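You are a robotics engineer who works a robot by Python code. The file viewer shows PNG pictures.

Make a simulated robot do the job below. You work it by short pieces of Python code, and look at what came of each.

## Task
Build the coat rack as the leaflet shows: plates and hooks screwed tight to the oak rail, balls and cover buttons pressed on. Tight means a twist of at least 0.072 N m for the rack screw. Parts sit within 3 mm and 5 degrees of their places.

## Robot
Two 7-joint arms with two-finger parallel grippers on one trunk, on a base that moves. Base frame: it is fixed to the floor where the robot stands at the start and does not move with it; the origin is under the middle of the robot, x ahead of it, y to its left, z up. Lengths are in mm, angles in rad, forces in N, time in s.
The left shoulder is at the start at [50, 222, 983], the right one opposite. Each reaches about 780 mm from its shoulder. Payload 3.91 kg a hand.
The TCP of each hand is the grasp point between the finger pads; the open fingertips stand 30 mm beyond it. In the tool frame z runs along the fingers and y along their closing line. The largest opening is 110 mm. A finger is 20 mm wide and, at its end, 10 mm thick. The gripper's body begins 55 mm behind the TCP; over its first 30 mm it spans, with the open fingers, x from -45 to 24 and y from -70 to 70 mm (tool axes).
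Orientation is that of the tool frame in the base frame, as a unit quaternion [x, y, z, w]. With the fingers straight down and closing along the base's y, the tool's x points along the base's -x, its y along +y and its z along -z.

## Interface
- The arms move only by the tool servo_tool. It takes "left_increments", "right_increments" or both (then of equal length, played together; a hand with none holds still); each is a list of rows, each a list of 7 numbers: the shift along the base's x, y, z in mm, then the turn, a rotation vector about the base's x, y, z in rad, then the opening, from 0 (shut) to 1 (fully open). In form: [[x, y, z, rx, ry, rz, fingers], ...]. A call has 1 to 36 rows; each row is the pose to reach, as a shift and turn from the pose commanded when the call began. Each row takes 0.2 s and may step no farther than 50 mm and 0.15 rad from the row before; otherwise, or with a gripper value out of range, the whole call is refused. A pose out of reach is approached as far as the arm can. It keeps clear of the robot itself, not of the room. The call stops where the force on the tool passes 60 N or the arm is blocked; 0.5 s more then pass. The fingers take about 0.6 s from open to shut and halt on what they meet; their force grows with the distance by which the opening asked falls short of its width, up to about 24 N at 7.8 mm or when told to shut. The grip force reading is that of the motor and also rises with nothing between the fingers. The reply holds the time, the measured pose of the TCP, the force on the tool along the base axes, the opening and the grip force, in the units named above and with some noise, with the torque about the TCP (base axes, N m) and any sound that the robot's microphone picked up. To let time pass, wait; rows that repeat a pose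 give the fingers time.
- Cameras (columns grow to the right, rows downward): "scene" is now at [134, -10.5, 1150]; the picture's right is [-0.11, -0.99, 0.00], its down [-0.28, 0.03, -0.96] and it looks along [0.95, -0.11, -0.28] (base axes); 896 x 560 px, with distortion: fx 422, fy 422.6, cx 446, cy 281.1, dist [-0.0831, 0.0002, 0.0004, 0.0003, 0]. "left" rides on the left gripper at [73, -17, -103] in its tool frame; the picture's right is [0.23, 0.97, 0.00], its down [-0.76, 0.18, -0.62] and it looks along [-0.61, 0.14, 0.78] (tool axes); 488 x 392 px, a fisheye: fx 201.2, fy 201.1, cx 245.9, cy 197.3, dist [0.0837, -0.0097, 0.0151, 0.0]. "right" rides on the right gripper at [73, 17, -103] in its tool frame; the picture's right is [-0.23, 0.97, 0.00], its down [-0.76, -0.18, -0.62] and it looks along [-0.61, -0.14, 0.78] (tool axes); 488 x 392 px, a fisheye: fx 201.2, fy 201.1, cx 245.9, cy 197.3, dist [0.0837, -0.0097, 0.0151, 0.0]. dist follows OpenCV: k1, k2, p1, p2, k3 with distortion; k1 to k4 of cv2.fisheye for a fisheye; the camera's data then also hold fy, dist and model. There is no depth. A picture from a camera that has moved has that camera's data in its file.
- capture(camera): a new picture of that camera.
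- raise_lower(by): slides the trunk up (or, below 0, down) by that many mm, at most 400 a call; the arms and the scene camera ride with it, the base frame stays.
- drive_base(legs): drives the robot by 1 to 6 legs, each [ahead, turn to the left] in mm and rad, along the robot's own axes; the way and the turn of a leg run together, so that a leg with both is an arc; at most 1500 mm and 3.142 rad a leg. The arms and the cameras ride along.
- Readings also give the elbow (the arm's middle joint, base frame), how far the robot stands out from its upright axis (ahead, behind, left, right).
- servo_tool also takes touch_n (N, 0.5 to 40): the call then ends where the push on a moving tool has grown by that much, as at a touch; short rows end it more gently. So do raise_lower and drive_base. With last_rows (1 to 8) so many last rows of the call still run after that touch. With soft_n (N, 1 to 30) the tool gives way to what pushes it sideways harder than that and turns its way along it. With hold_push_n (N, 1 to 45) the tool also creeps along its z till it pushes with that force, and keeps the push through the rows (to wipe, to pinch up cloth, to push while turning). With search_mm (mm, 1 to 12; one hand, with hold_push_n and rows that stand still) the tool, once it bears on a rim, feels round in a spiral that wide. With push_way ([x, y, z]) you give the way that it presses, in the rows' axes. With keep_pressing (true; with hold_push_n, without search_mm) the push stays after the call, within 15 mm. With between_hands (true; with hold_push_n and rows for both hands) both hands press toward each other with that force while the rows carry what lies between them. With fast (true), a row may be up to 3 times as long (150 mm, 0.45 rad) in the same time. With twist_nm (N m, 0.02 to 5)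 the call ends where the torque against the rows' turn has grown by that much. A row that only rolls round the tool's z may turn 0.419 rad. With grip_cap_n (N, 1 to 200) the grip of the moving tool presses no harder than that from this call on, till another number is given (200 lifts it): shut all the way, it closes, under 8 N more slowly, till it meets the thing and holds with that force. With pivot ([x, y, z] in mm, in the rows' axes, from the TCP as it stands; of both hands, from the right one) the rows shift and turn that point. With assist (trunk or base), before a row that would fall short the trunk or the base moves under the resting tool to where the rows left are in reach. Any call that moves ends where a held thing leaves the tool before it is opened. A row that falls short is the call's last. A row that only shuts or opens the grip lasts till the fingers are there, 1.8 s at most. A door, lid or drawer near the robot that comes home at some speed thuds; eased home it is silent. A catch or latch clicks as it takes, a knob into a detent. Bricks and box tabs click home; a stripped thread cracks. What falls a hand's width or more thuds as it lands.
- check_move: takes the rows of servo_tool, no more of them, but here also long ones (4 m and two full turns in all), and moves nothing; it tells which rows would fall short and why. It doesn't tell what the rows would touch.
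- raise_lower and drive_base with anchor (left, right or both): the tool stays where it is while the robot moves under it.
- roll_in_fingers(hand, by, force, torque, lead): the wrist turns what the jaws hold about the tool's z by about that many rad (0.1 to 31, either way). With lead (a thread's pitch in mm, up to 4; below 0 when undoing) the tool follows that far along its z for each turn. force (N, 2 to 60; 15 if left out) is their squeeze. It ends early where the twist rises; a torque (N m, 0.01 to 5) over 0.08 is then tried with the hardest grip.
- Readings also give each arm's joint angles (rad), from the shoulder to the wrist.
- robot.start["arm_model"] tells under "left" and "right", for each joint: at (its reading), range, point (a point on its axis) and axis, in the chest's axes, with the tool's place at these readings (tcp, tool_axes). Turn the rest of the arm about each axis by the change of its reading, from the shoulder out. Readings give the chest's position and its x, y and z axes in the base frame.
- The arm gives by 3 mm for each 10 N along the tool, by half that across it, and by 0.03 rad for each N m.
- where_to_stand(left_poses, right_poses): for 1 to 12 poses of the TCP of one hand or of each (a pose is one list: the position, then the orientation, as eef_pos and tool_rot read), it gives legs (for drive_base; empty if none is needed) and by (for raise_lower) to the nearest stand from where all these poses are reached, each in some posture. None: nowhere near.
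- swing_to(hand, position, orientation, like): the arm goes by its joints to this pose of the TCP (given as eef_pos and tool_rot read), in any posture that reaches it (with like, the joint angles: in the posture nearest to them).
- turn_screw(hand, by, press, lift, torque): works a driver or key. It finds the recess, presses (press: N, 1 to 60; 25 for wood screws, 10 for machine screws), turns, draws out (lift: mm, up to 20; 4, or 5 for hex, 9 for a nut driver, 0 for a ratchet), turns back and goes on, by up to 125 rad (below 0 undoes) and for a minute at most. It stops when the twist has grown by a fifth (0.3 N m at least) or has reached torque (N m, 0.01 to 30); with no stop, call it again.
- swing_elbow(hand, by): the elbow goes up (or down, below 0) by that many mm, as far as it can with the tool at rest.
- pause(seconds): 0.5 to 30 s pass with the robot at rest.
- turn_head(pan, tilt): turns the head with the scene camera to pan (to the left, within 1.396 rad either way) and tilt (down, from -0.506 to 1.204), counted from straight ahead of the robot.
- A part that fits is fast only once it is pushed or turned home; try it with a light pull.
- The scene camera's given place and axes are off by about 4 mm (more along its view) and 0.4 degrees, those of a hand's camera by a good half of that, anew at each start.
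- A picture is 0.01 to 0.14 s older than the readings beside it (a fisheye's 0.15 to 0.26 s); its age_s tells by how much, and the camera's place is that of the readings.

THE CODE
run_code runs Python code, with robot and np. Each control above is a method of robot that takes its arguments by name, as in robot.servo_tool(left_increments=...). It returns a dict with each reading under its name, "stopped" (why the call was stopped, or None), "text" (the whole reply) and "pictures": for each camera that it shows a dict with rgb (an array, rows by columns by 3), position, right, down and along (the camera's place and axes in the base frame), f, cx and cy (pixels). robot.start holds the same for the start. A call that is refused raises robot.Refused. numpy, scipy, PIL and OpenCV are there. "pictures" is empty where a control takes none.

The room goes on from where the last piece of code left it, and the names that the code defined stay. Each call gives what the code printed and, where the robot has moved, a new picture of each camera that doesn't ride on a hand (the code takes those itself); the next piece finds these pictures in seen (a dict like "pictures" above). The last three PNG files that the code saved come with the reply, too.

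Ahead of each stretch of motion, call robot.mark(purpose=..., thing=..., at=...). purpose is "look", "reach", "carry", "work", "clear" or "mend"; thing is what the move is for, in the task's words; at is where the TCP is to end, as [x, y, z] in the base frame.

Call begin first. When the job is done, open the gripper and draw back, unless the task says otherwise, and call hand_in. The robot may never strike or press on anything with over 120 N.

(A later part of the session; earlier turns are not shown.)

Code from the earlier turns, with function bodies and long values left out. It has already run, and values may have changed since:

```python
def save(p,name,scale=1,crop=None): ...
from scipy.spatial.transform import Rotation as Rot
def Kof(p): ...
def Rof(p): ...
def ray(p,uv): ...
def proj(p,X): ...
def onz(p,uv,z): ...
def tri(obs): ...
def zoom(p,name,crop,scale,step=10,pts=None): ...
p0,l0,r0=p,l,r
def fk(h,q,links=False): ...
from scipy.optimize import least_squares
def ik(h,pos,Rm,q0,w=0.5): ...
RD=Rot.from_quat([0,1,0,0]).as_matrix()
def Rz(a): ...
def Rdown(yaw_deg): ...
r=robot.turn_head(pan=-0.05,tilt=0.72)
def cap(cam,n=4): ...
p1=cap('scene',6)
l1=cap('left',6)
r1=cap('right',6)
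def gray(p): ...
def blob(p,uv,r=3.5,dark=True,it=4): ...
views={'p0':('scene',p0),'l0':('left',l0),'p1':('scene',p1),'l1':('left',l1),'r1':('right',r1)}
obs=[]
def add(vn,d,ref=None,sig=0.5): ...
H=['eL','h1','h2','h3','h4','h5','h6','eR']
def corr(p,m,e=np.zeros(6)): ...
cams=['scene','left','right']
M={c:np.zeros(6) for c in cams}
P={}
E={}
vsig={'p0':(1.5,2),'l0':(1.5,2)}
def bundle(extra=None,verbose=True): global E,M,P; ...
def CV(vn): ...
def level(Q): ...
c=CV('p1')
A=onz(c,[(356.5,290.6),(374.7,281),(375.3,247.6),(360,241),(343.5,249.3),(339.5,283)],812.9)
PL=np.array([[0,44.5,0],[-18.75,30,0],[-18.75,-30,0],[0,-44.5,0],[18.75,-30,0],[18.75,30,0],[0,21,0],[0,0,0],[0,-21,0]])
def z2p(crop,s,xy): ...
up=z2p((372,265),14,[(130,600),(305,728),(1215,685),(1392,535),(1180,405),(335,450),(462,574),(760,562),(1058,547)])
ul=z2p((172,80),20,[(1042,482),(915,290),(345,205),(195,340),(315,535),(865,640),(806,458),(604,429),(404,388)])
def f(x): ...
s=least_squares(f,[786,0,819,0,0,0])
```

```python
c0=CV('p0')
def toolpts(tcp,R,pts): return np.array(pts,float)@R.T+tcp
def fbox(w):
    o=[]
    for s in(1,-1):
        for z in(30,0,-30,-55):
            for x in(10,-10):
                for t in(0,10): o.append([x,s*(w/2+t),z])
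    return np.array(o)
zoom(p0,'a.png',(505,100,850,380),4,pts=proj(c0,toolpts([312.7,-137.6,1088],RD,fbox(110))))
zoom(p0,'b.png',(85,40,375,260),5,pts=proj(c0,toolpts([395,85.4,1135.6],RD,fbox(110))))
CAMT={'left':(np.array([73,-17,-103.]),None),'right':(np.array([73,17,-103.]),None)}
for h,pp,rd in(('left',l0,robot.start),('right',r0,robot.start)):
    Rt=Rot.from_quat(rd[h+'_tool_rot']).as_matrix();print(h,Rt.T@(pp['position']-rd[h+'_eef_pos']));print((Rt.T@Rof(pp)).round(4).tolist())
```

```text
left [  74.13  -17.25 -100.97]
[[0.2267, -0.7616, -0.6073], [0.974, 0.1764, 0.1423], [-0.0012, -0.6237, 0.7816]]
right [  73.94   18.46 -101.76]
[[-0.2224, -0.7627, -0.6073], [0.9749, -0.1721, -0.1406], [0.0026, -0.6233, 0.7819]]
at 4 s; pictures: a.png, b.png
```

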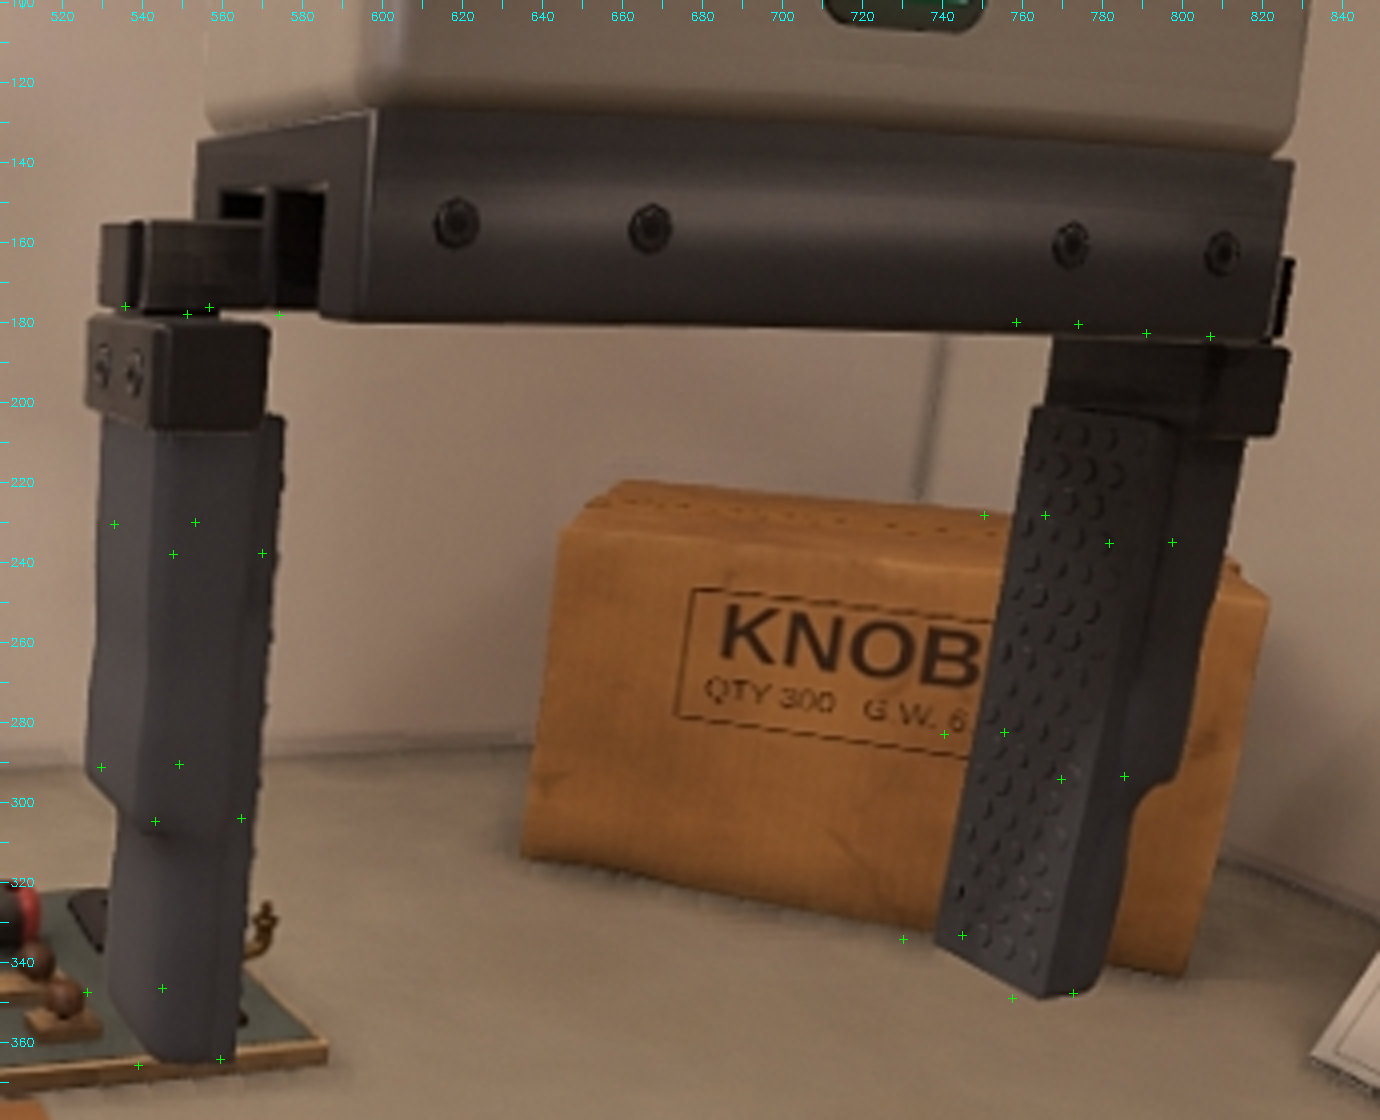

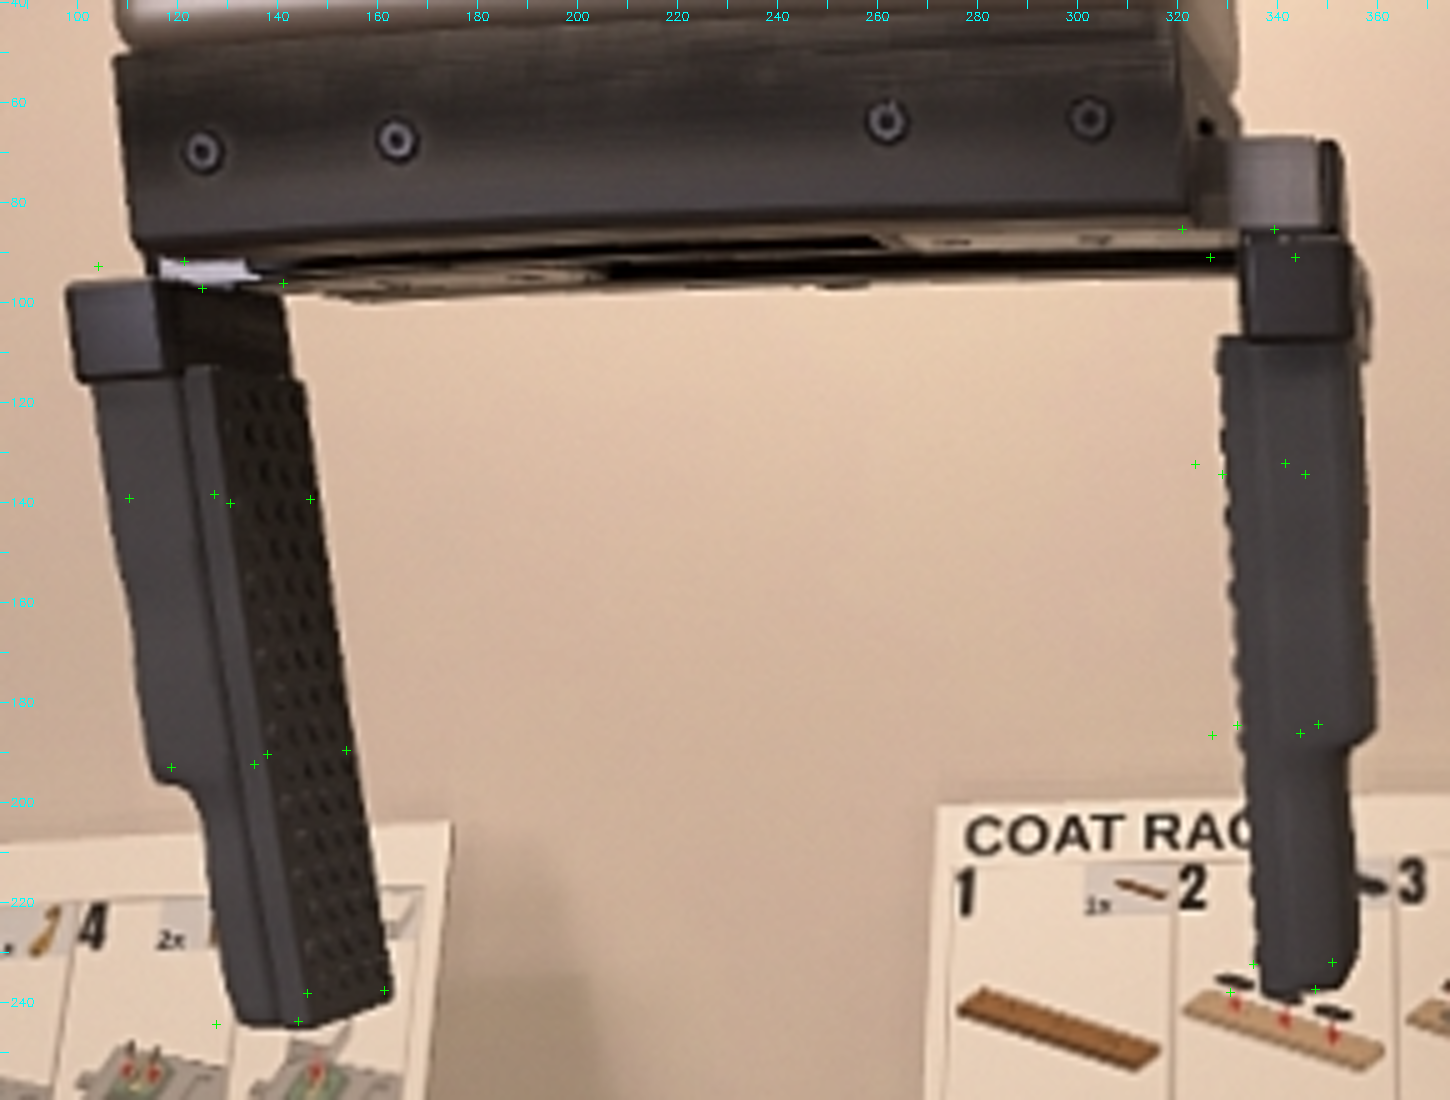

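```python
CMD={'left':[np.array([758.0,85.8,1135.6]),Rdown(0.15),110.],'right':[np.array([676.3,-137.0,1088.2]),Rdown(0.08),110.]}
LAST={'r':r};LOG=[]
def rq(r,h): return Rot.from_quat(r[h+'_tool_rot']).as_matrix()
def ypr(R):
    d=Rot.from_matrix(R@RD.T).as_euler('zyx',degrees=True);return d.round(2)
def dense(h,wps,rad=40):
    p0_,R0,w0=CMD[h];V=[np.r_[0,0,0,0,0,0,w0]];Rp=R0
    for p_,R_,w_ in wps:
        R_=Rp if R_ is None else R_;w_=V[-1][6] if w_ is None else w_
        rv=Rot.from_matrix(R_@R0.T).as_rotvec();n=np.linalg.norm(rv)
        if n>1e-6:
            alt=rv*(1-2*np.pi/n)
            if np.linalg.norm(alt-V[-1][3:6])<np.linalg.norm(rv-V[-1][3:6]): rv=alt
        V.append(np.r_[np.array(p_,float)-p0_,rv,w_]);Rp=R_
    V=np.array(V);out=[];cur=V[0];t=np.linspace(0,1,40)[:,None]
    for i in range(1,len(V)-1):
        la=max(np.linalg.norm((V[i]-V[i-1])[:3]),1e-6);lb=max(np.linalg.norm((V[i+1]-V[i])[:3]),1e-6)
        a=V[i]+(V[i-1]-V[i])*min(.5,rad/la);b=V[i]+(V[i+1]-V[i])*min(.5,rad/lb)
        out+=[cur+(a-cur)*t,(1-t)**2*a+2*t*(1-t)*V[i]+t**2*b];cur=b
    out.append(cur+(V[-1]-cur)*t);return np.vstack(out)
def plan(hw,v=44,rad=40,n=None,wmax=.135):
    D={h:dense(h,w,rad) for h,w in hw.items()};S={}
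    for h,d in D.items():
        e=np.diff(d,axis=0);S[h]=np.r_[0,np.cumsum(np.max([np.linalg.norm(e[:,:3],axis=1)/v,np.linalg.norm(e[:,3:6],axis=1)/wmax,np.abs(e[:,6])/60],0)+1e-9)]
    T=max(s[-1] for s in S.values());N=n or max(2,int(np.ceil(T+1.6)))
    wt=np.ones(N)
    if N>=4: wt[0]=.55;wt[-1]=.3;wt[-2]=.7
    elif N>=2: wt[-1]=.5
    u=np.cumsum(wt)/wt.sum();rows={}
    for h,d in D.items():
        R=np.array([np.interp(u*S[h][-1],S[h],d[:,k]) for k in range(7)]).T;R[:,6]=np.clip(R[:,6]/110,0,1);rows[h]=R
    return rows
def show(r,hs=('left','right')):
    print('t',r['clock'],'stopped:',r['stopped'])
    for h in hs: print(' ',h,'pos',r[h+'_eef_pos'],'cmd',CMD[h][0].round(1),'ypr',ypr(rq(r,h)),'F',r[h+'_wrist_force'],'T',r[h+'_wrist_torque'],'w',r[h+'_gripper_width'],'g',r[h+'_gripper_force'],'q',np.round(r[h+'_joint angles'],2).tolist())
    std=('clock','left_','right_','trunk','robot x','stands','chest','head')
    for ln in r['text'].split('\n'):
        if not ln.startswith(std): print('  >',ln)
def sync(h,r=None):
    r=r or LAST['r'];CMD[h][0]=np.array(r[h+'_eef_pos'],float)
def send(rows,quiet=False,**kw):
    n=len(next(iter(rows.values())));k=int(np.ceil(n/36));cuts=[round(n*i/k) for i in range(k+1)]
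    for a,b in zip(cuts,cuts[1:]):
        args={}
        for h,R in rows.items():
            Q=np.array(R[a:b],float)
            if a: 
                Q[:,:3]-=R[a-1][:3];Q[:,3:6]=(Rot.from_rotvec(Q[:,3:6])*Rot.from_rotvec(R[a-1][3:6]).inv()).as_rotvec()
            args[h+'_increments']=Q.round(5).tolist()
        r=robot.servo_tool(**args,**kw);LAST['r']=r
        for h in rows:
            e=np.array(args[h+'_increments'][-1]);CMD[h]=[CMD[h][0]+e[:3],Rot.from_rotvec(e[3:6]).as_matrix()@CMD[h][1],e[6]*110]
            if r['stopped'] or 'hold_push_n' in kw: sync(h,r)
        LOG.append((r,{h:[x.copy() if hasattr(x,'copy') else x for x in CMD[h]] for h in CMD}))
        if r['stopped']: break
    if not quiet: show(r,list(rows))
    return r
def go(v=44,rad=40,n=None,kw={},**hw): return send(plan(hw,v,rad,n),**kw)
def chk(v=44,rad=40,**hw):
    rows=plan(hw,v,rad);n=len(next(iter(rows.values())));idx=np.unique(np.linspace(0,n-1,min(n,36)).round().astype(int))
    print(n,robot.check_move(**{h+'_increments':R[idx].round(4).tolist() for h,R in rows.items()})['text'])
wl=[([858,76,960],Rdown(3.1),50),([861.7,75.7,880],None,None)]
wr=[([905,-280,970],Rdown(-2.4),50),([911.7,-283.1,880],None,None)]
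chk(left=wl,right=wr);print(plan(dict(left=wl,right=wr))['right'])
```

```text
11 every row is in reach
[[  16.88  -10.55   -8.72    0.      0.     -0.      0.96]
 [  47.56  -29.74  -24.58    0.      0.     -0.01    0.89]
 [  78.25  -48.93  -40.44    0.      0.     -0.01    0.81]
 [ 108.94  -68.12  -56.3     0.      0.     -0.02    0.74]
 [ 139.63  -87.3   -72.16    0.      0.     -0.03    0.67]
 [ 170.31 -106.49  -88.02    0.      0.     -0.03    0.59]
 [ 200.96 -125.65 -103.98    0.      0.     -0.04    0.52]
 [ 225.07 -140.55 -130.58    0.      0.     -0.04    0.47]
 [ 232.47 -144.74 -168.82    0.      0.     -0.04    0.45]
 [ 234.52 -145.69 -196.39    0.      0.     -0.04    0.45]
 [ 235.4  -146.1  -208.2     0.      0.     -0.04    0.45]]
at 4 s; pictures: scene
```

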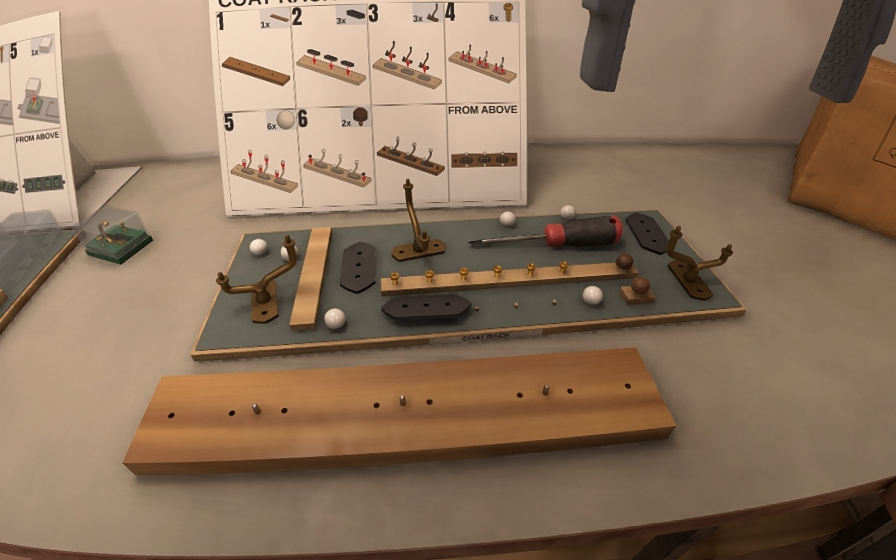

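```python
robot.mark(purpose='reach',thing='plates',at=[861.7,75.7,880])
r=go(left=wl,right=wr)
def snap(name,cam,n=3):
    p=cap(cam,n);p['rd']=LAST['r'];p['cmd']={h:[np.copy(x) for x in CMD[h]] for h in CMD};views[name]=(cam,p);return p
l2=snap('l2','left');r2=snap('r2','right');p2=snap('p2','scene')
print(r['chest position'],l2['position'],r2['position'],p2['position'],l2['age_s'])
ks=list(P)
zoom(l2,'a.png',(40,0,460,270),4,pts=proj(CV('l2'),[P[k] for k in ks]))
zoom(r2,'b.png',(40,0,460,270),4,pts=proj(CV('r2'),[P[k] for k in ks]))
```

```text
t 6.6 stopped: None
  left pos [862.7, 75.7, 879.6] cmd [861.7  75.7 880. ] ypr [2.98 0.12 0.23] F [0.4, 0.1, -0.2] T [0.0, 0.01, -0.04] w 50.1 g 0.0 q [1.97, 0.32, -1.89, 1.36, 1.98, -1.48, 1.0]
  right pos [911.8, -283.8, 879.3] cmd [ 911.7 -283.1  880. ] ypr [-2.29  0.23  0.  ] F [-0.3, -0.5, 0.6] T [0.01, 0.03, 0.01] w 50.2 g 0.0 q [1.92, 0.68, -1.88, 1.18, -1.29, 1.59, -2.64]
  > left joints allow a turn about the tool's z of: [4.014, -2.269]
  > right joints allow a turn about the tool's z of: [5.76, -0.349]
[362.9, -0.1, 981.9] [790.3  55.1 981.6] [ 839.8 -263.4  982.2] [ 488.8   -3.9 1108.8] 0.172
at 7 s; pictures: scene, a.png, b.png
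```

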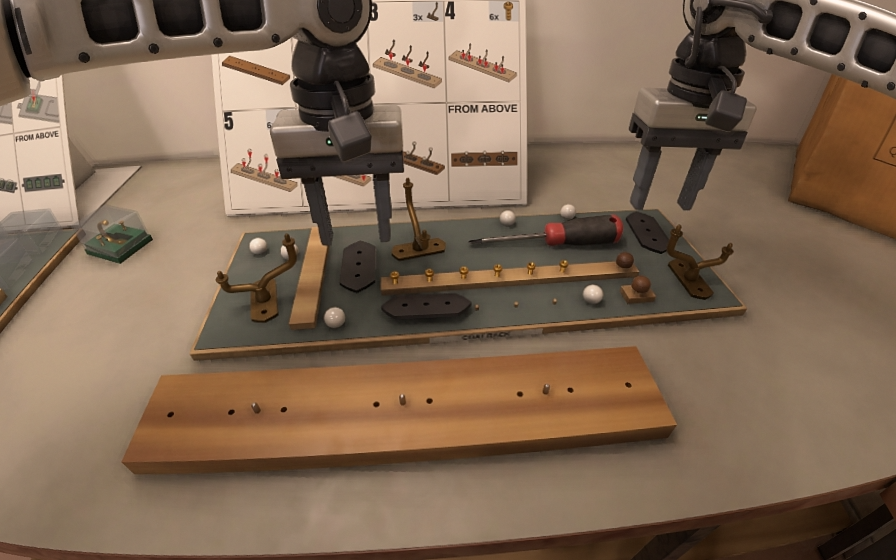

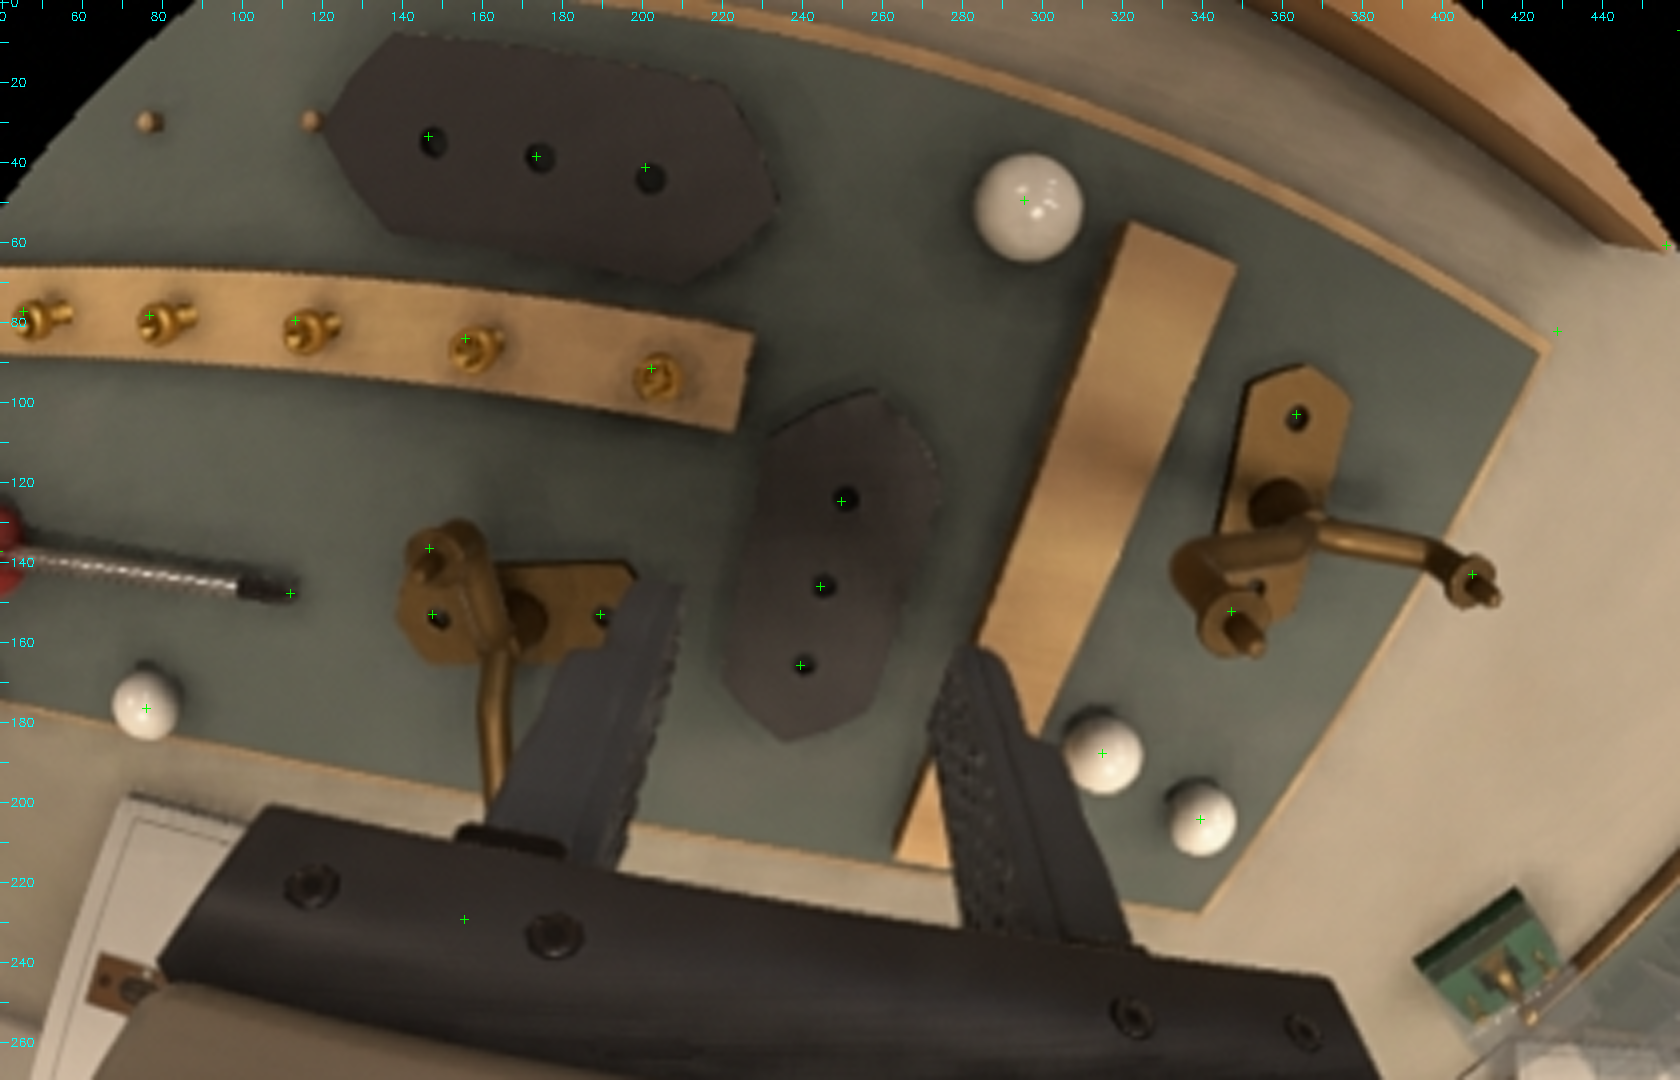

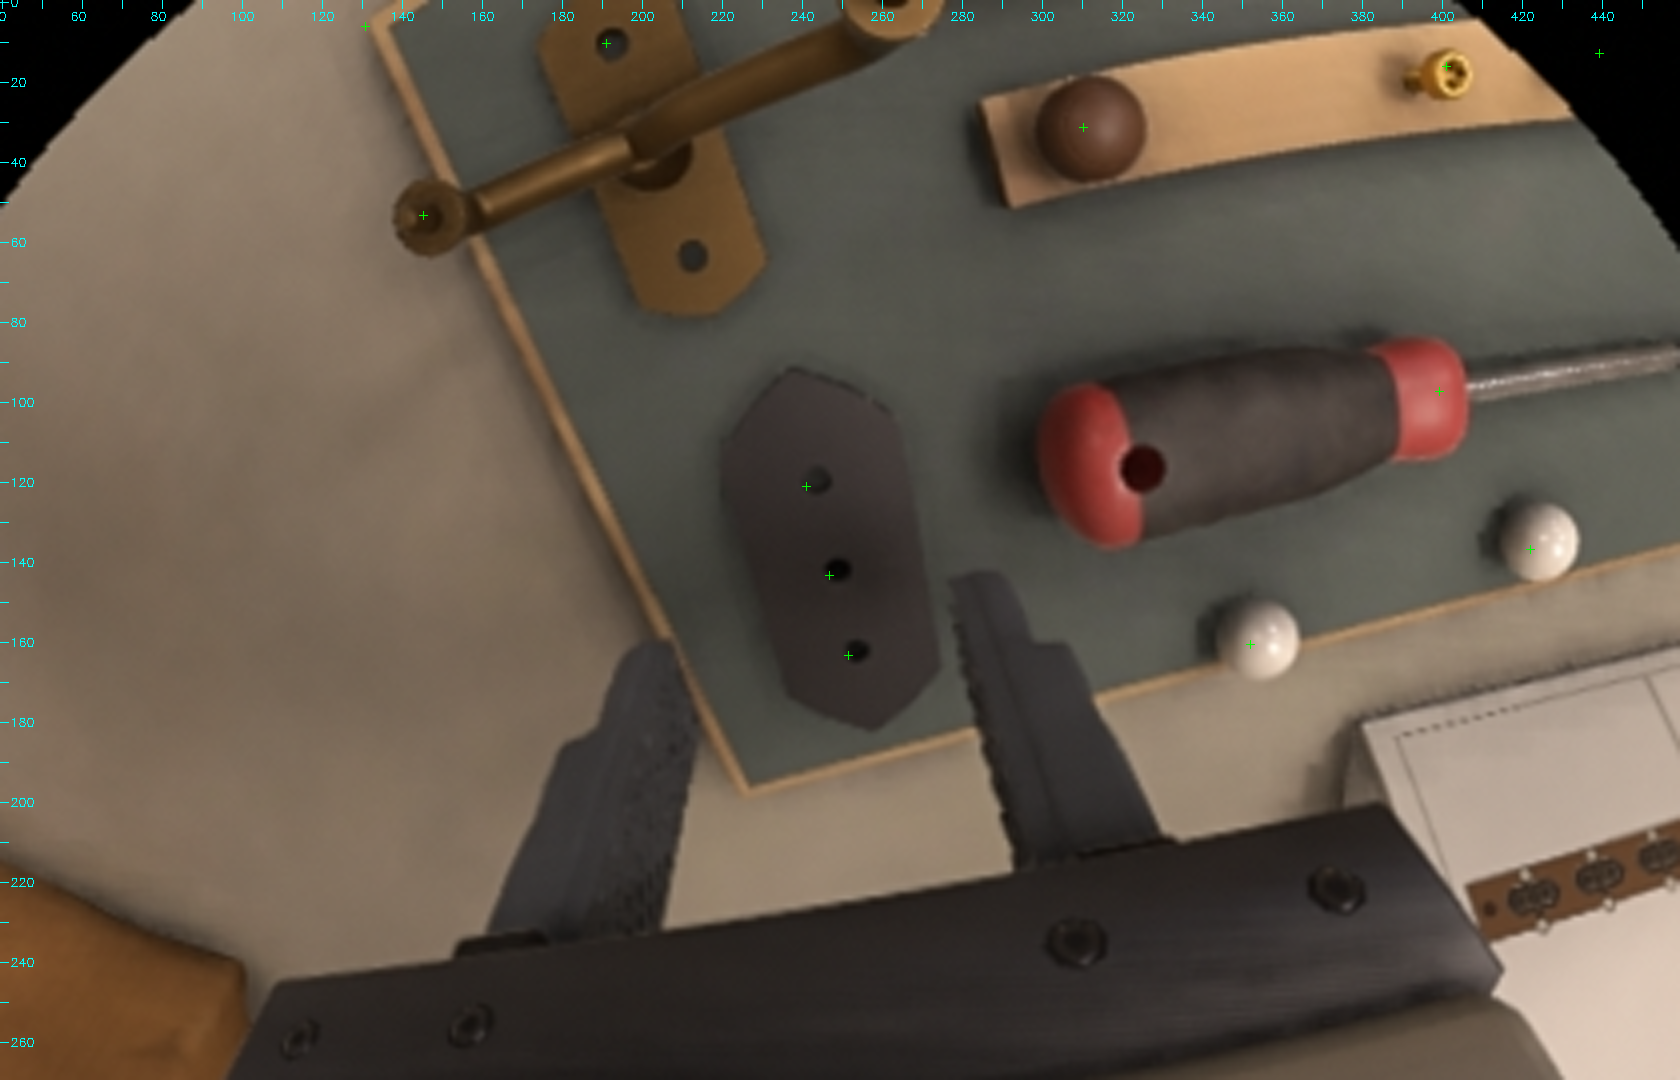

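```python
def nomcam(h):
    s=-1 if h=='left' else 1
    t=np.array([73,17*s,-103.]);hd=-t[:2]/np.linalg.norm(t[:2]);al=np.r_[hd*.6235,.7818];al/=np.linalg.norm(al)
    rt=np.array([hd[1],-hd[0],0]);return t,np.array([rt,np.cross(al,rt),al]).T
def toolof(p,h):
    t,Rc=nomcam(h);Rt=Rof(p)@Rc.T;U,_,Vt=np.linalg.svd(Rt);Rt=U@Vt;return p['position']-Rt@t,Rt
def camT(h):
    t,Rc=nomcam(h);p=dict(views['l2' if h=='left' else 'r2'][1]);p['position']=t;p['right'],p['down'],p['along']=Rc.T;return corr(p,M[h])
for n,h in(('l1','left'),('r1','right'),('l2','left'),('r2','right')):
    t,R_=toolof(views[n][1],h);print(n,t,ypr(R_))
def tips(w): return [[x,s*(w/2+t),30] for s in(1,-1) for x,t in((10,0),(-10,0),(10,10))]
a=zoom(l2,None,(180,130,310,200),11,pts=proj(camT('left'),tips(50.1)))
b=zoom(r2,None,(180,130,310,200),11,pts=proj(camT('right'),tips(50.1)))
save(np.vstack([a,b]),'a.png')
a=zoom(l1,None,(140,125,345,205),7,pts=proj(camT('left'),tips(110)))
b=zoom(r1,None,(145,125,350,205),7,pts=proj(camT('right'),tips(110)))
save(np.vstack([a,b]),'b.png')
```

```text
l1 [ 758.4    85.79 1135.96] [ 0.27  0.01 -0.09]
r1 [ 677.01 -136.6  1088.35] [-0.02  0.05 -0.04]
l2 [861.88  76.04 878.33] [2.96 0.25 0.11]
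r2 [ 912.   -283.42  879.18] [-2.39  0.02  0.  ]
at 7 s; pictures: a.png, b.png
```

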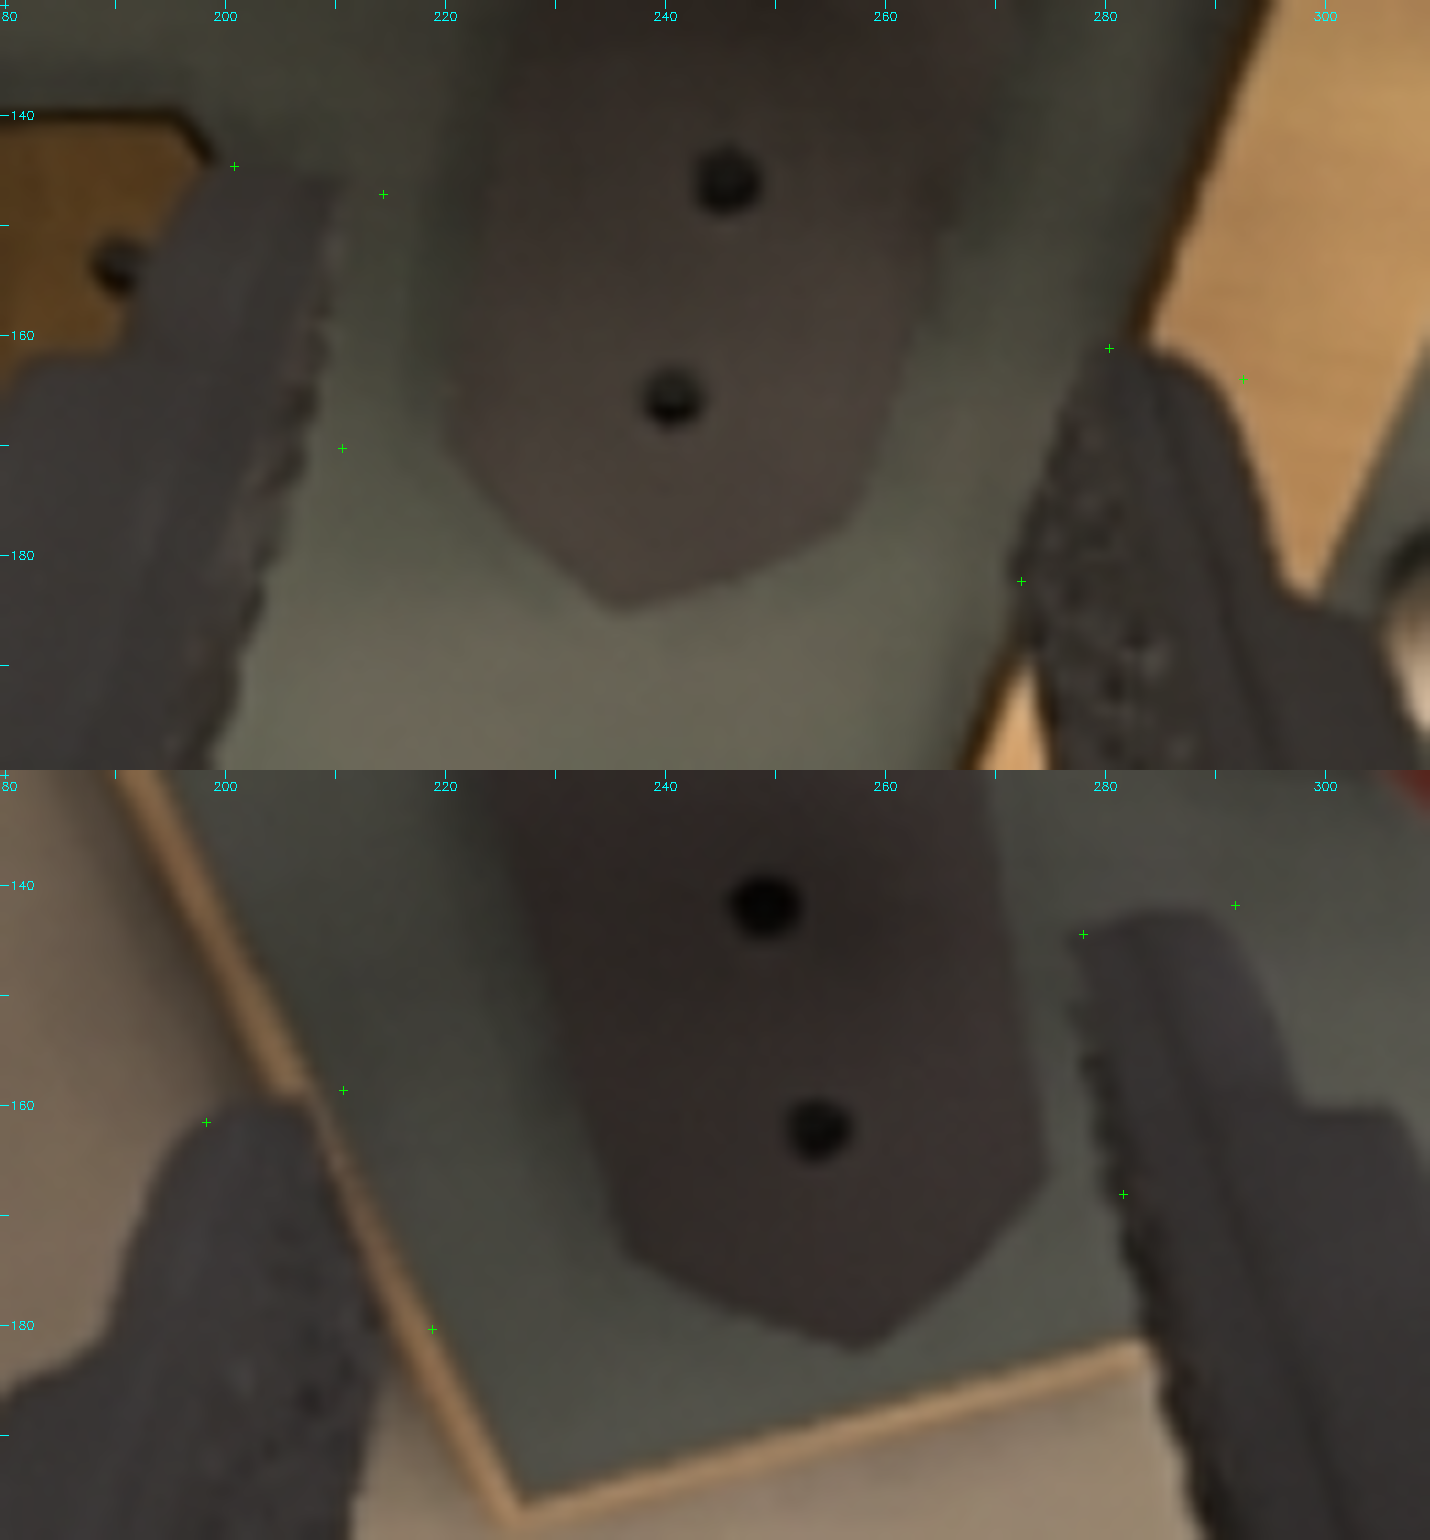

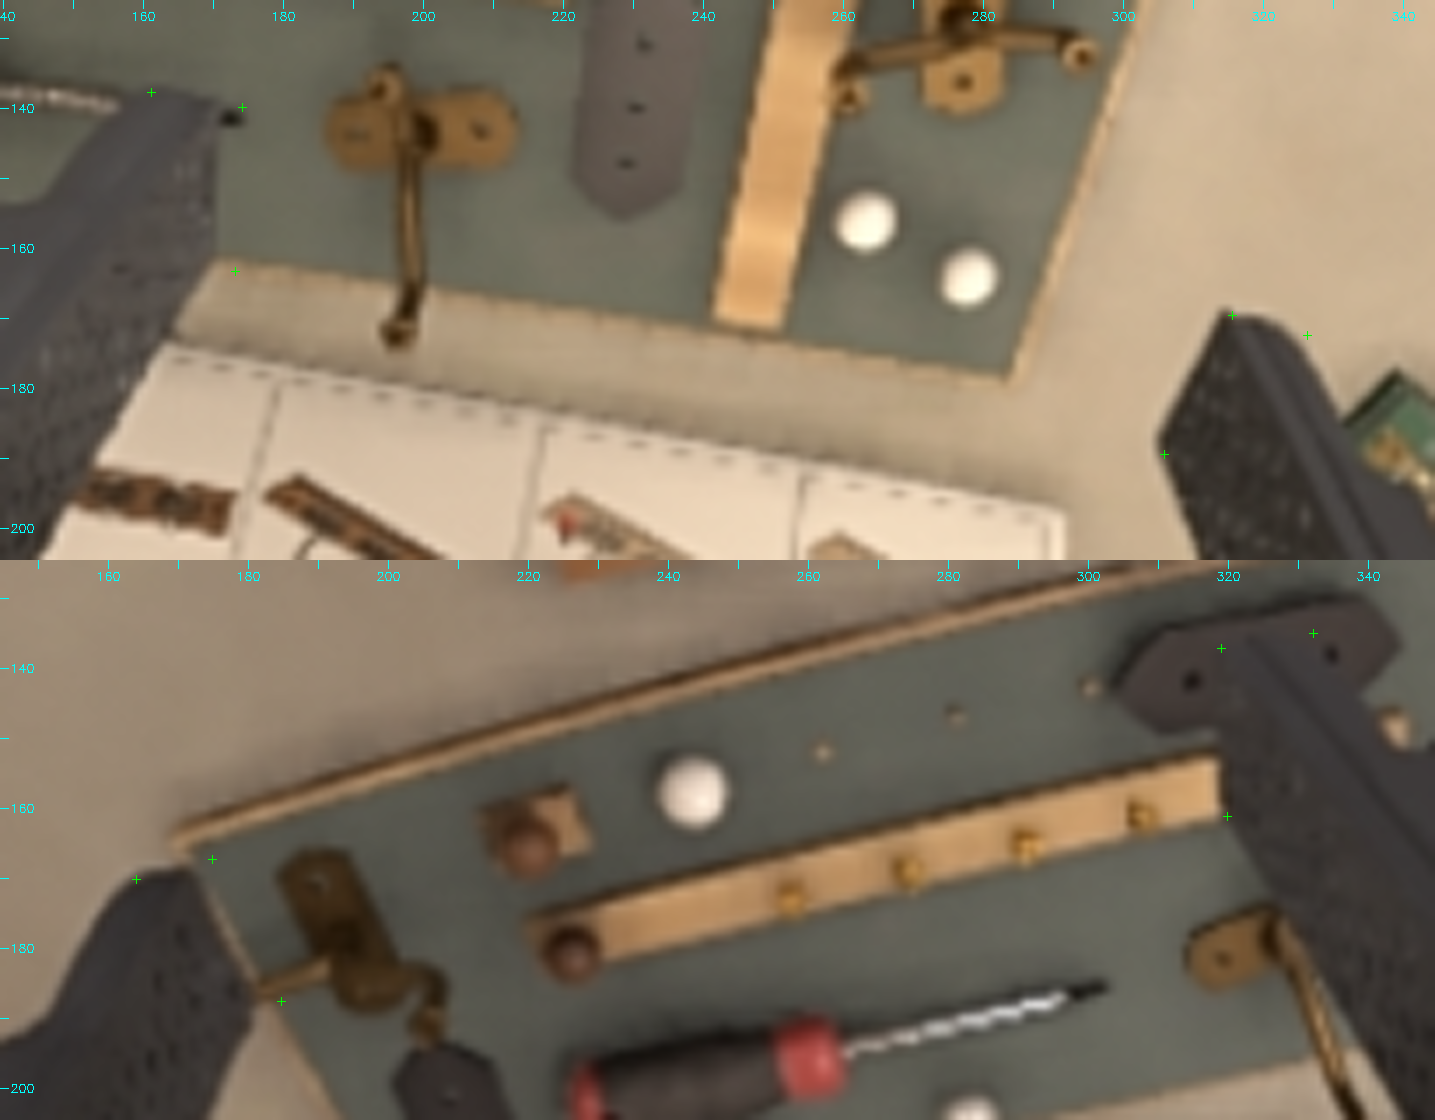

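```python
from scipy.ndimage import map_coordinates,gaussian_filter
def samp(p,uv):
    if '_f' not in p: p['_f']=np.sqrt(p['rgb'].astype(float))
    return np.stack([map_coordinates(p['_f'][...,c],[uv[...,1],uv[...,0]],order=3 if False else 1,mode='nearest') for c in range(3)],-1)
def edges(p,pts,nrm,rng=2.5,sign=0):
    t=np.arange(-rng,rng+.01,.25);tg=np.c_[-nrm[:,1],nrm[:,0]]
    g=0
    for o in(-.5,0,.5):
        b=pts[:,None]+nrm[:,None]*t[None,:,None]+o*tg[:,None]
        g=g+samp(p,b+.6*nrm[:,None])**2-samp(p,b-.6*nrm[:,None])**2
    m=np.linalg.norm(g,axis=-1)
    if sign: m=m*(np.sign(g.sum(-1))==sign)
    m=m*np.exp(-.5*(t/(1.2*rng))**2)[None]
    i=m.argmax(1);off=[];wt=[]
    for k,j in enumerate(i):
        w=np.clip(m[k]-.6*m[k,j],0,None)*(np.abs(t-t[j])<1.3);off.append((w*t).sum()/max(w.sum(),1e-9));wt.append(m[k,j])
    return np.array(off),np.array(wt)
def ring(X,rad,n=32,ax=(0,0,1)):
    ax=np.array(ax,float);ax/=np.linalg.norm(ax);a=np.cross(ax,[1,.01,.02]);a/=np.linalg.norm(a);b=np.cross(ax,a);t=np.arange(n)*2*np.pi/n
    return np.array(X)+rad*(np.cos(t)[:,None]*a+np.sin(t)[:,None]*b)
def normals(c):
    tg=np.roll(c,-1,0)-np.roll(c,1,0);n=np.c_[tg[:,1],-tg[:,0]];n/=np.linalg.norm(n,axis=1)[:,None]
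    return n*np.sign(((c-c.mean(0))*n).sum())
def fitring(pc,X,rad,sphere=False,uv=None,sign=0,rng=2.5,ax=(0,0,1),mask=None,grow=True):
    X=np.array(X,float)
    c=proj(pc,ring(X,rad,40,X-pc['position'] if sphere else ax));c0=proj(pc,X);n=normals(c)
    if mask is not None: k=mask(n);c=c[k];n=n[k]
    d=np.zeros(2) if uv is None else np.array(uv)-c0;s=0
    for rg in(rng,rng*.7,1.25,1.25):
        off,wt=edges(pc,c+d+s*n,n,rg,sign);wt=np.minimum(wt,np.median(wt))+1e-6;A=np.c_[n,np.ones(len(n))*grow];w=wt.copy()
        for _ in range(5):
            x=np.linalg.lstsq(np.vstack([A*np.sqrt(w)[:,None],[0,0,np.sqrt(w.sum()*.03)]]),np.r_[off*np.sqrt(w),0],rcond=None)[0];e=off-A@x;w=wt/(1+(e/.3)**2)
        d+=x[:2];s+=x[2]
    return c0+d,s,np.sqrt((w*e**2).sum()/w.sum())
FING={'left':[((10,-1),50.1,(211,146.2)),((10,1),50.1,(279.3,160.8)),((-10,1),50.1,(271.3,182)),((10,-1),110,(170.7,139)),((10,1),110,(314.3,168.8)),((-10,1),110,(304.7,187.8)),((-10,-1),110,(170.3,161.5))],
'right':[((10,1),50.1,(276.6,144.4)),((10,-1),50.1,(207.4,159.3)),((-10,-1),50.1,(214.3,181)),((10,-1),110,(171.2,168.5)),((-10,-1),110,(180.8,188.5)),((-10,1),110,(319,161))]}
FP=np.zeros(5)
def nomT(h):
    t,Rc=nomcam(h);p=dict(views['l2' if h=='left' else 'r2'][1]);p['position']=t;p['right'],p['down'],p['along']=Rc.T;return p
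def bundle(extra=None,verbose=True,vs=None):
    global M,P,E,FP
    vs=vs or [v for v in views if any(o[0]==v for o in obs)];cnt={}
    for vn,k,uv,s in obs:
        if vn in vs: cnt.setdefault(k,[]).append((CV(vn),uv))
    ks=[k for k in cnt if len(cnt[k])>1]
    X0=np.array([P[k] if k in P else tri(cnt[k])[0] for k in ks]);ki={k:i for i,k in enumerate(ks)}
    by={vn:[o for o in obs if o[0]==vn and o[1] in ki] for vn in vs}
    ar={vn:(np.array([ki[o[1]] for o in by[vn]]),np.array([o[2] for o in by[vn]]),np.array([o[3] for o in by[vn]])) for vn in vs if by[vn]}
    NT={h:nomT(h) for h in FING}
    def un(x): return x[:18].reshape(3,6),x[23:23+6*len(vs)].reshape(-1,6),x[23+6*len(vs):].reshape(-1,3),x[18:23]
    def f(x):
        m,e,X,fp=un(x);r=[]
        for i,vn in enumerate(vs):
            c,p=views[vn];st,sr=vsig.get(vn,(.3,.8));r.append(e[i]/([st]*3+[sr]*3))
            if vn in ar:
                idx,uv,s=ar[vn];r.append(((proj(corr(p,m[cams.index(c)],e[i]),X[idx]).reshape(-1,2)-uv)/s[:,None]).ravel())
        r.append((m/np.array([[2.5,2.5,4,5,5,5],[1.4,1.4,2,3,3,3],[1.4,1.4,2,3,3,3]])).ravel())
        for j,h in enumerate(('left','right')):
            Q=[[a[0]*(1+fp[1]/10),a[1]*(w/2+fp[0])+fp[3+j],30+fp[2]] for a,w,uv in FING[h]]
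            r.append(((proj(corr(NT[h],m[1+j]),Q)-np.array([u for a,w,u in FING[h]]))/.6).ravel())
        r.append(fp/[1,.5,.5,.7,.7])
        if extra: r.append(np.array(extra({k:X[ki[k]] for k in ks})))
        return np.concatenate(r)
    x0=np.r_[np.array([M[c] for c in cams]).ravel(),FP,np.array([E.get(v,np.zeros(6)) for v in vs]).ravel(),X0.ravel()]
    s=least_squares(f,x0,loss='soft_l1',f_scale=2,max_nfev=25);m,e,X,FP=un(s.x)
    M=dict(zip(cams,m));E.update(dict(zip(vs,e)));P.update(dict(zip(ks,X)))
    if verbose:
        print('rms',np.sqrt(np.mean(s.fun**2)).round(2),'FP',FP);[print(c,M[c]) for c in cams]
def rm(vn,k): obs[:]=[o for o in obs if not(o[0]==vn and o[1]==k)]
def addring(vn,d,rad,sig=.25,**kw):
    for k,uv in d.items():
        c_,s,e=fitring(CV(vn),P[k],rad,uv=uv,**kw);print(vn,k,c_.round(1),'d',(c_-proj(CV(vn),P[k])).round(1),'grow %.2f rms %.2f'%(s,e));rm(vn,k);obs.append((vn,k,c_,sig))
P['HR2']=onz(c,(680,265.5),814.3);P['HL2']=onz(CV('l1'),(277.2,136.3),814.3)
addring('l2',{'A1':(251,124),'A2':(245.5,146),'A3':(240.7,165.6),'B1':(202,43.7),'B2':(174.3,39),'B3':(147.6,35),'HL1':(363.7,103.8),'HM2':(149,154)},2.7,sign=1)
addring('r2',{'C1':(244,119.3),'C2':(249,142),'C3':(254,162.2),'HR1':(192.3,10.5),'HR2':(212.6,63.3)},2.7,sign=1)
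addring('l2',{'b1':(340,204.3),'b2':(315.5,188),'b3':(296.6,51.3),'b4':(75.6,176)},10,sphere=True,sign=-1)
addring('r2',{'b4':(424,135),'b5':(353.7,159.3)},10,sphere=True,sign=-1)
addring('p1',{k:None for k in['b1','b3','b4','b5','b6']},10,sphere=True,sign=-1)
addring('r2',{'t2':(312.2,31.5)},10,sphere=True,sign=1)
add('l2',{'s1':(203.3,93.7),'s2':(157.3,87),'s3':(115.3,82.6),'s4':(78.7,80.7),'s5':(47.5,79.5),'dtip':(114,147.6),'HLs':(407.6,145),'HLt':(348.4,155.3),'HMs':(147.2,138.4),'tc1':(427.5,86),'rc4':(456.5,62)},None,.6)
add('r2',{'s6':(401,18),'HRs':(146.6,53.8)},None,.6)
for k in H:
    uv=blob(p2,proj(CV('p2'),P[k]),5);obs.append(('p2',k,uv,.2))
rm('p1','dneck');rm('l1','dneck');rm('r1','dneck')
bundle(level)
for k,v in P.items(): print(k,v.round(1),end='; ')
print(E)
```

```text
l2 A1 [251.1 124.3] d [ 1.1 -0.5] grow 0.16 rms 0.06
l2 A2 [245.6 146.1] d [ 1.  -0.1] grow 0.13 rms 0.08
l2 A3 [240.7 165.7] d [ 1.  -0.1] grow -0.01 rms 0.09
l2 B1 [202.2  44.3] d [1.3 2.9] grow 0.14 rms 0.05
l2 B2 [174.7  39. ] d [1.1 0.3] grow 0.23 rms 0.13
l2 B3 [148.   35.1] d [1.3 1.5] grow 0.18 rms 0.11
l2 HL1 [363.9 104.2] d [0.3 1.1] grow 0.23 rms 0.05
l2 HM2 [149.3 154.3] d [1.6 1.2] grow 0.12 rms 0.12
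r2 C1 [243.8 119.7] d [ 2.7 -1.4] grow 0.40 rms 0.10
r2 C2 [249.1 142. ] d [ 2.3 -1.4] grow 0.06 rms 0.06
r2 C3 [253.9 162.2] d [ 2.2 -1.3] grow 0.10 rms 0.09
r2 HR1 [192.6  10.6] d [1.5 0.2] grow 0.43 rms 0.05
r2 HR2 [212.7  63.6] d [ 1.7 -0.8] grow 0.40 rms 0.11
l2 b1 [339.9 204.8] d [0.2 0.3] grow -0.41 rms 0.14
l2 b2 [315.4 188.5] d [0.3 0.5] grow -0.29 rms 0.12
l2 b3 [296.7  51.6] d [0.9 2.1] grow -0.56 rms 0.08
l2 b4 [ 75.9 176.2] d [-0.2 -0.4] grow -0.67 rms 0.19
r2 b4 [424.5 135.1] d [ 2.3 -1.8] grow -0.38 rms 0.13
r2 b5 [354.8 159.7] d [ 2.7 -0.9] grow -0.98 rms 0.19
p1 b1 [258.  246.5] d [0.2 0. ] grow -0.52 rms 0.14
p1 b3 [334.4 318.2] d [0.1 0.2] grow -0.43 rms 0.09
p1 b4 [507.  218.3] d [0.2 0.1] grow -0.66 rms 0.18
p1 b5 [567.5 212.3] d [0.  0.4] grow -0.49 rms 0.22
p1 b6 [592.1 294.8] d [-0.   0.1] grow -0.48 rms 0.09
r2 t2 [312.3  32.1] d [1.8 0.7] grow -1.17 rms 0.19
rms 0.48 FP [ 0.86 -0.19 -0.03 -0.19 -0.4 ]
scene [-2.92  0.33 -0.46  1.2   4.46  2.36]
left [ 1.66  0.19 -1.14 -2.36  3.61 -1.38]
right [ 0.55  0.56  2.6  -1.97  2.64  1.18]
eL [671.2 209.6 818.1]; h1 [672.6 159.6 818.1]; h2 [674.  117.6 818.1]; h3 [676.1  44.4 818.1]; h4 [677.4   2.4 818.1]; h5 [679.8 -70.7 818.1]; h6 [ 681.  -112.8  818.1]; eR [ 682.6 -162.9  818.1]; A1 [840.1  76.8 814.1]; A2 [861.  78. 814.]; A3 [881.9  79.2 814. ]; B1 [787.6  24.  818.2]; B2 [787.7   3.1 818.4]; B3 [787.8 -18.  818.6]; C1 [ 890.  -278.2  814. ]; C2 [ 911.  -279.2  814. ]; C3 [ 932.  -280.1  814. ]; HL1 [789.  165.1 813.9]; HM1 [882.4  30.5 813.5]; HM2 [892.  -10.2 814.4]; HR1 [ 798.2 -289.8  814.3]; b1 [895.  199.9 818.6]; b2 [883.4 160.3 817.9]; b3 [773.2  91.2 818.6]; b4 [ 937.7 -102.4  819.3]; b5 [ 949.8 -184.1  819.2]; b6 [ 792.8 -166.9  818.7]; t1 [ 795.  -216.9  827.8]; t2 [ 835.5 -215.1  827.2];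 s1 [821.6  34.4 829. ]; s2 [823.7  -1.2 828.8]; s3 [825.5 -37.1 828.6]; s4 [827.8 -73.1 828.4]; s5 [ 829.5 -108.8  828.2]; s6 [ 831.4 -145.   827.8]; dtip [892.9 -48.6 815.9]; dneck [ 893.4 -143.7  823. ]; HLs [800.2 199.6 849.5]; HLt [820.6 132.6 875.4]; HMt [923.5  19.9 876.4]; HMs [856.9   2.5 850.3]; HRt [ 817.4 -249.3  875.3]; HRs [ 819.9 -319.3  849.3]; rc1 [630.  231.  818.1]; rc2 [ 642.7 -187.9  818.1]; rc3 [ 722.6 -186.   818.1]; rc4 [709.7 234.4 818.1]; tc1 [742.1 224.7 809. ]; tc2 [ 772.5 -333.   807.8]; HR2 [ 839.9 -288.3  814.3]; HL2 [828.5 174.8 814.3]; {'p0': array([-0.8 ,  0.06,  0.34, -0.03,  0.13,  0.06]), 'l0': array([ 0.91,  0.23,  0.91, -0.41, -1.28,  0.85]), 'p1': array([-0.01,  0.03, -0.01, -0.07, -0.  , -0.03]), 'l1': array([-0.01,  0.1 , -0.03,  0.33,  0.26,  0.08]), 'r1': array([ 0.14,  0.03,  0.02, -0.03, -0.33,  0.22]), 'l2': array([-0.16, -0.09, -0.12, -0.16, -0.02, -0.04]), 'r2': array([-0.  , -0.09,  0.1 ,  0.04, -0.02, -0.17]), 'p2': array([ 0.03,  0.01, -0.01,  0.04, -0.05, -0.1 ])}
at 7 s; pictures: none, as the robot has not moved
```

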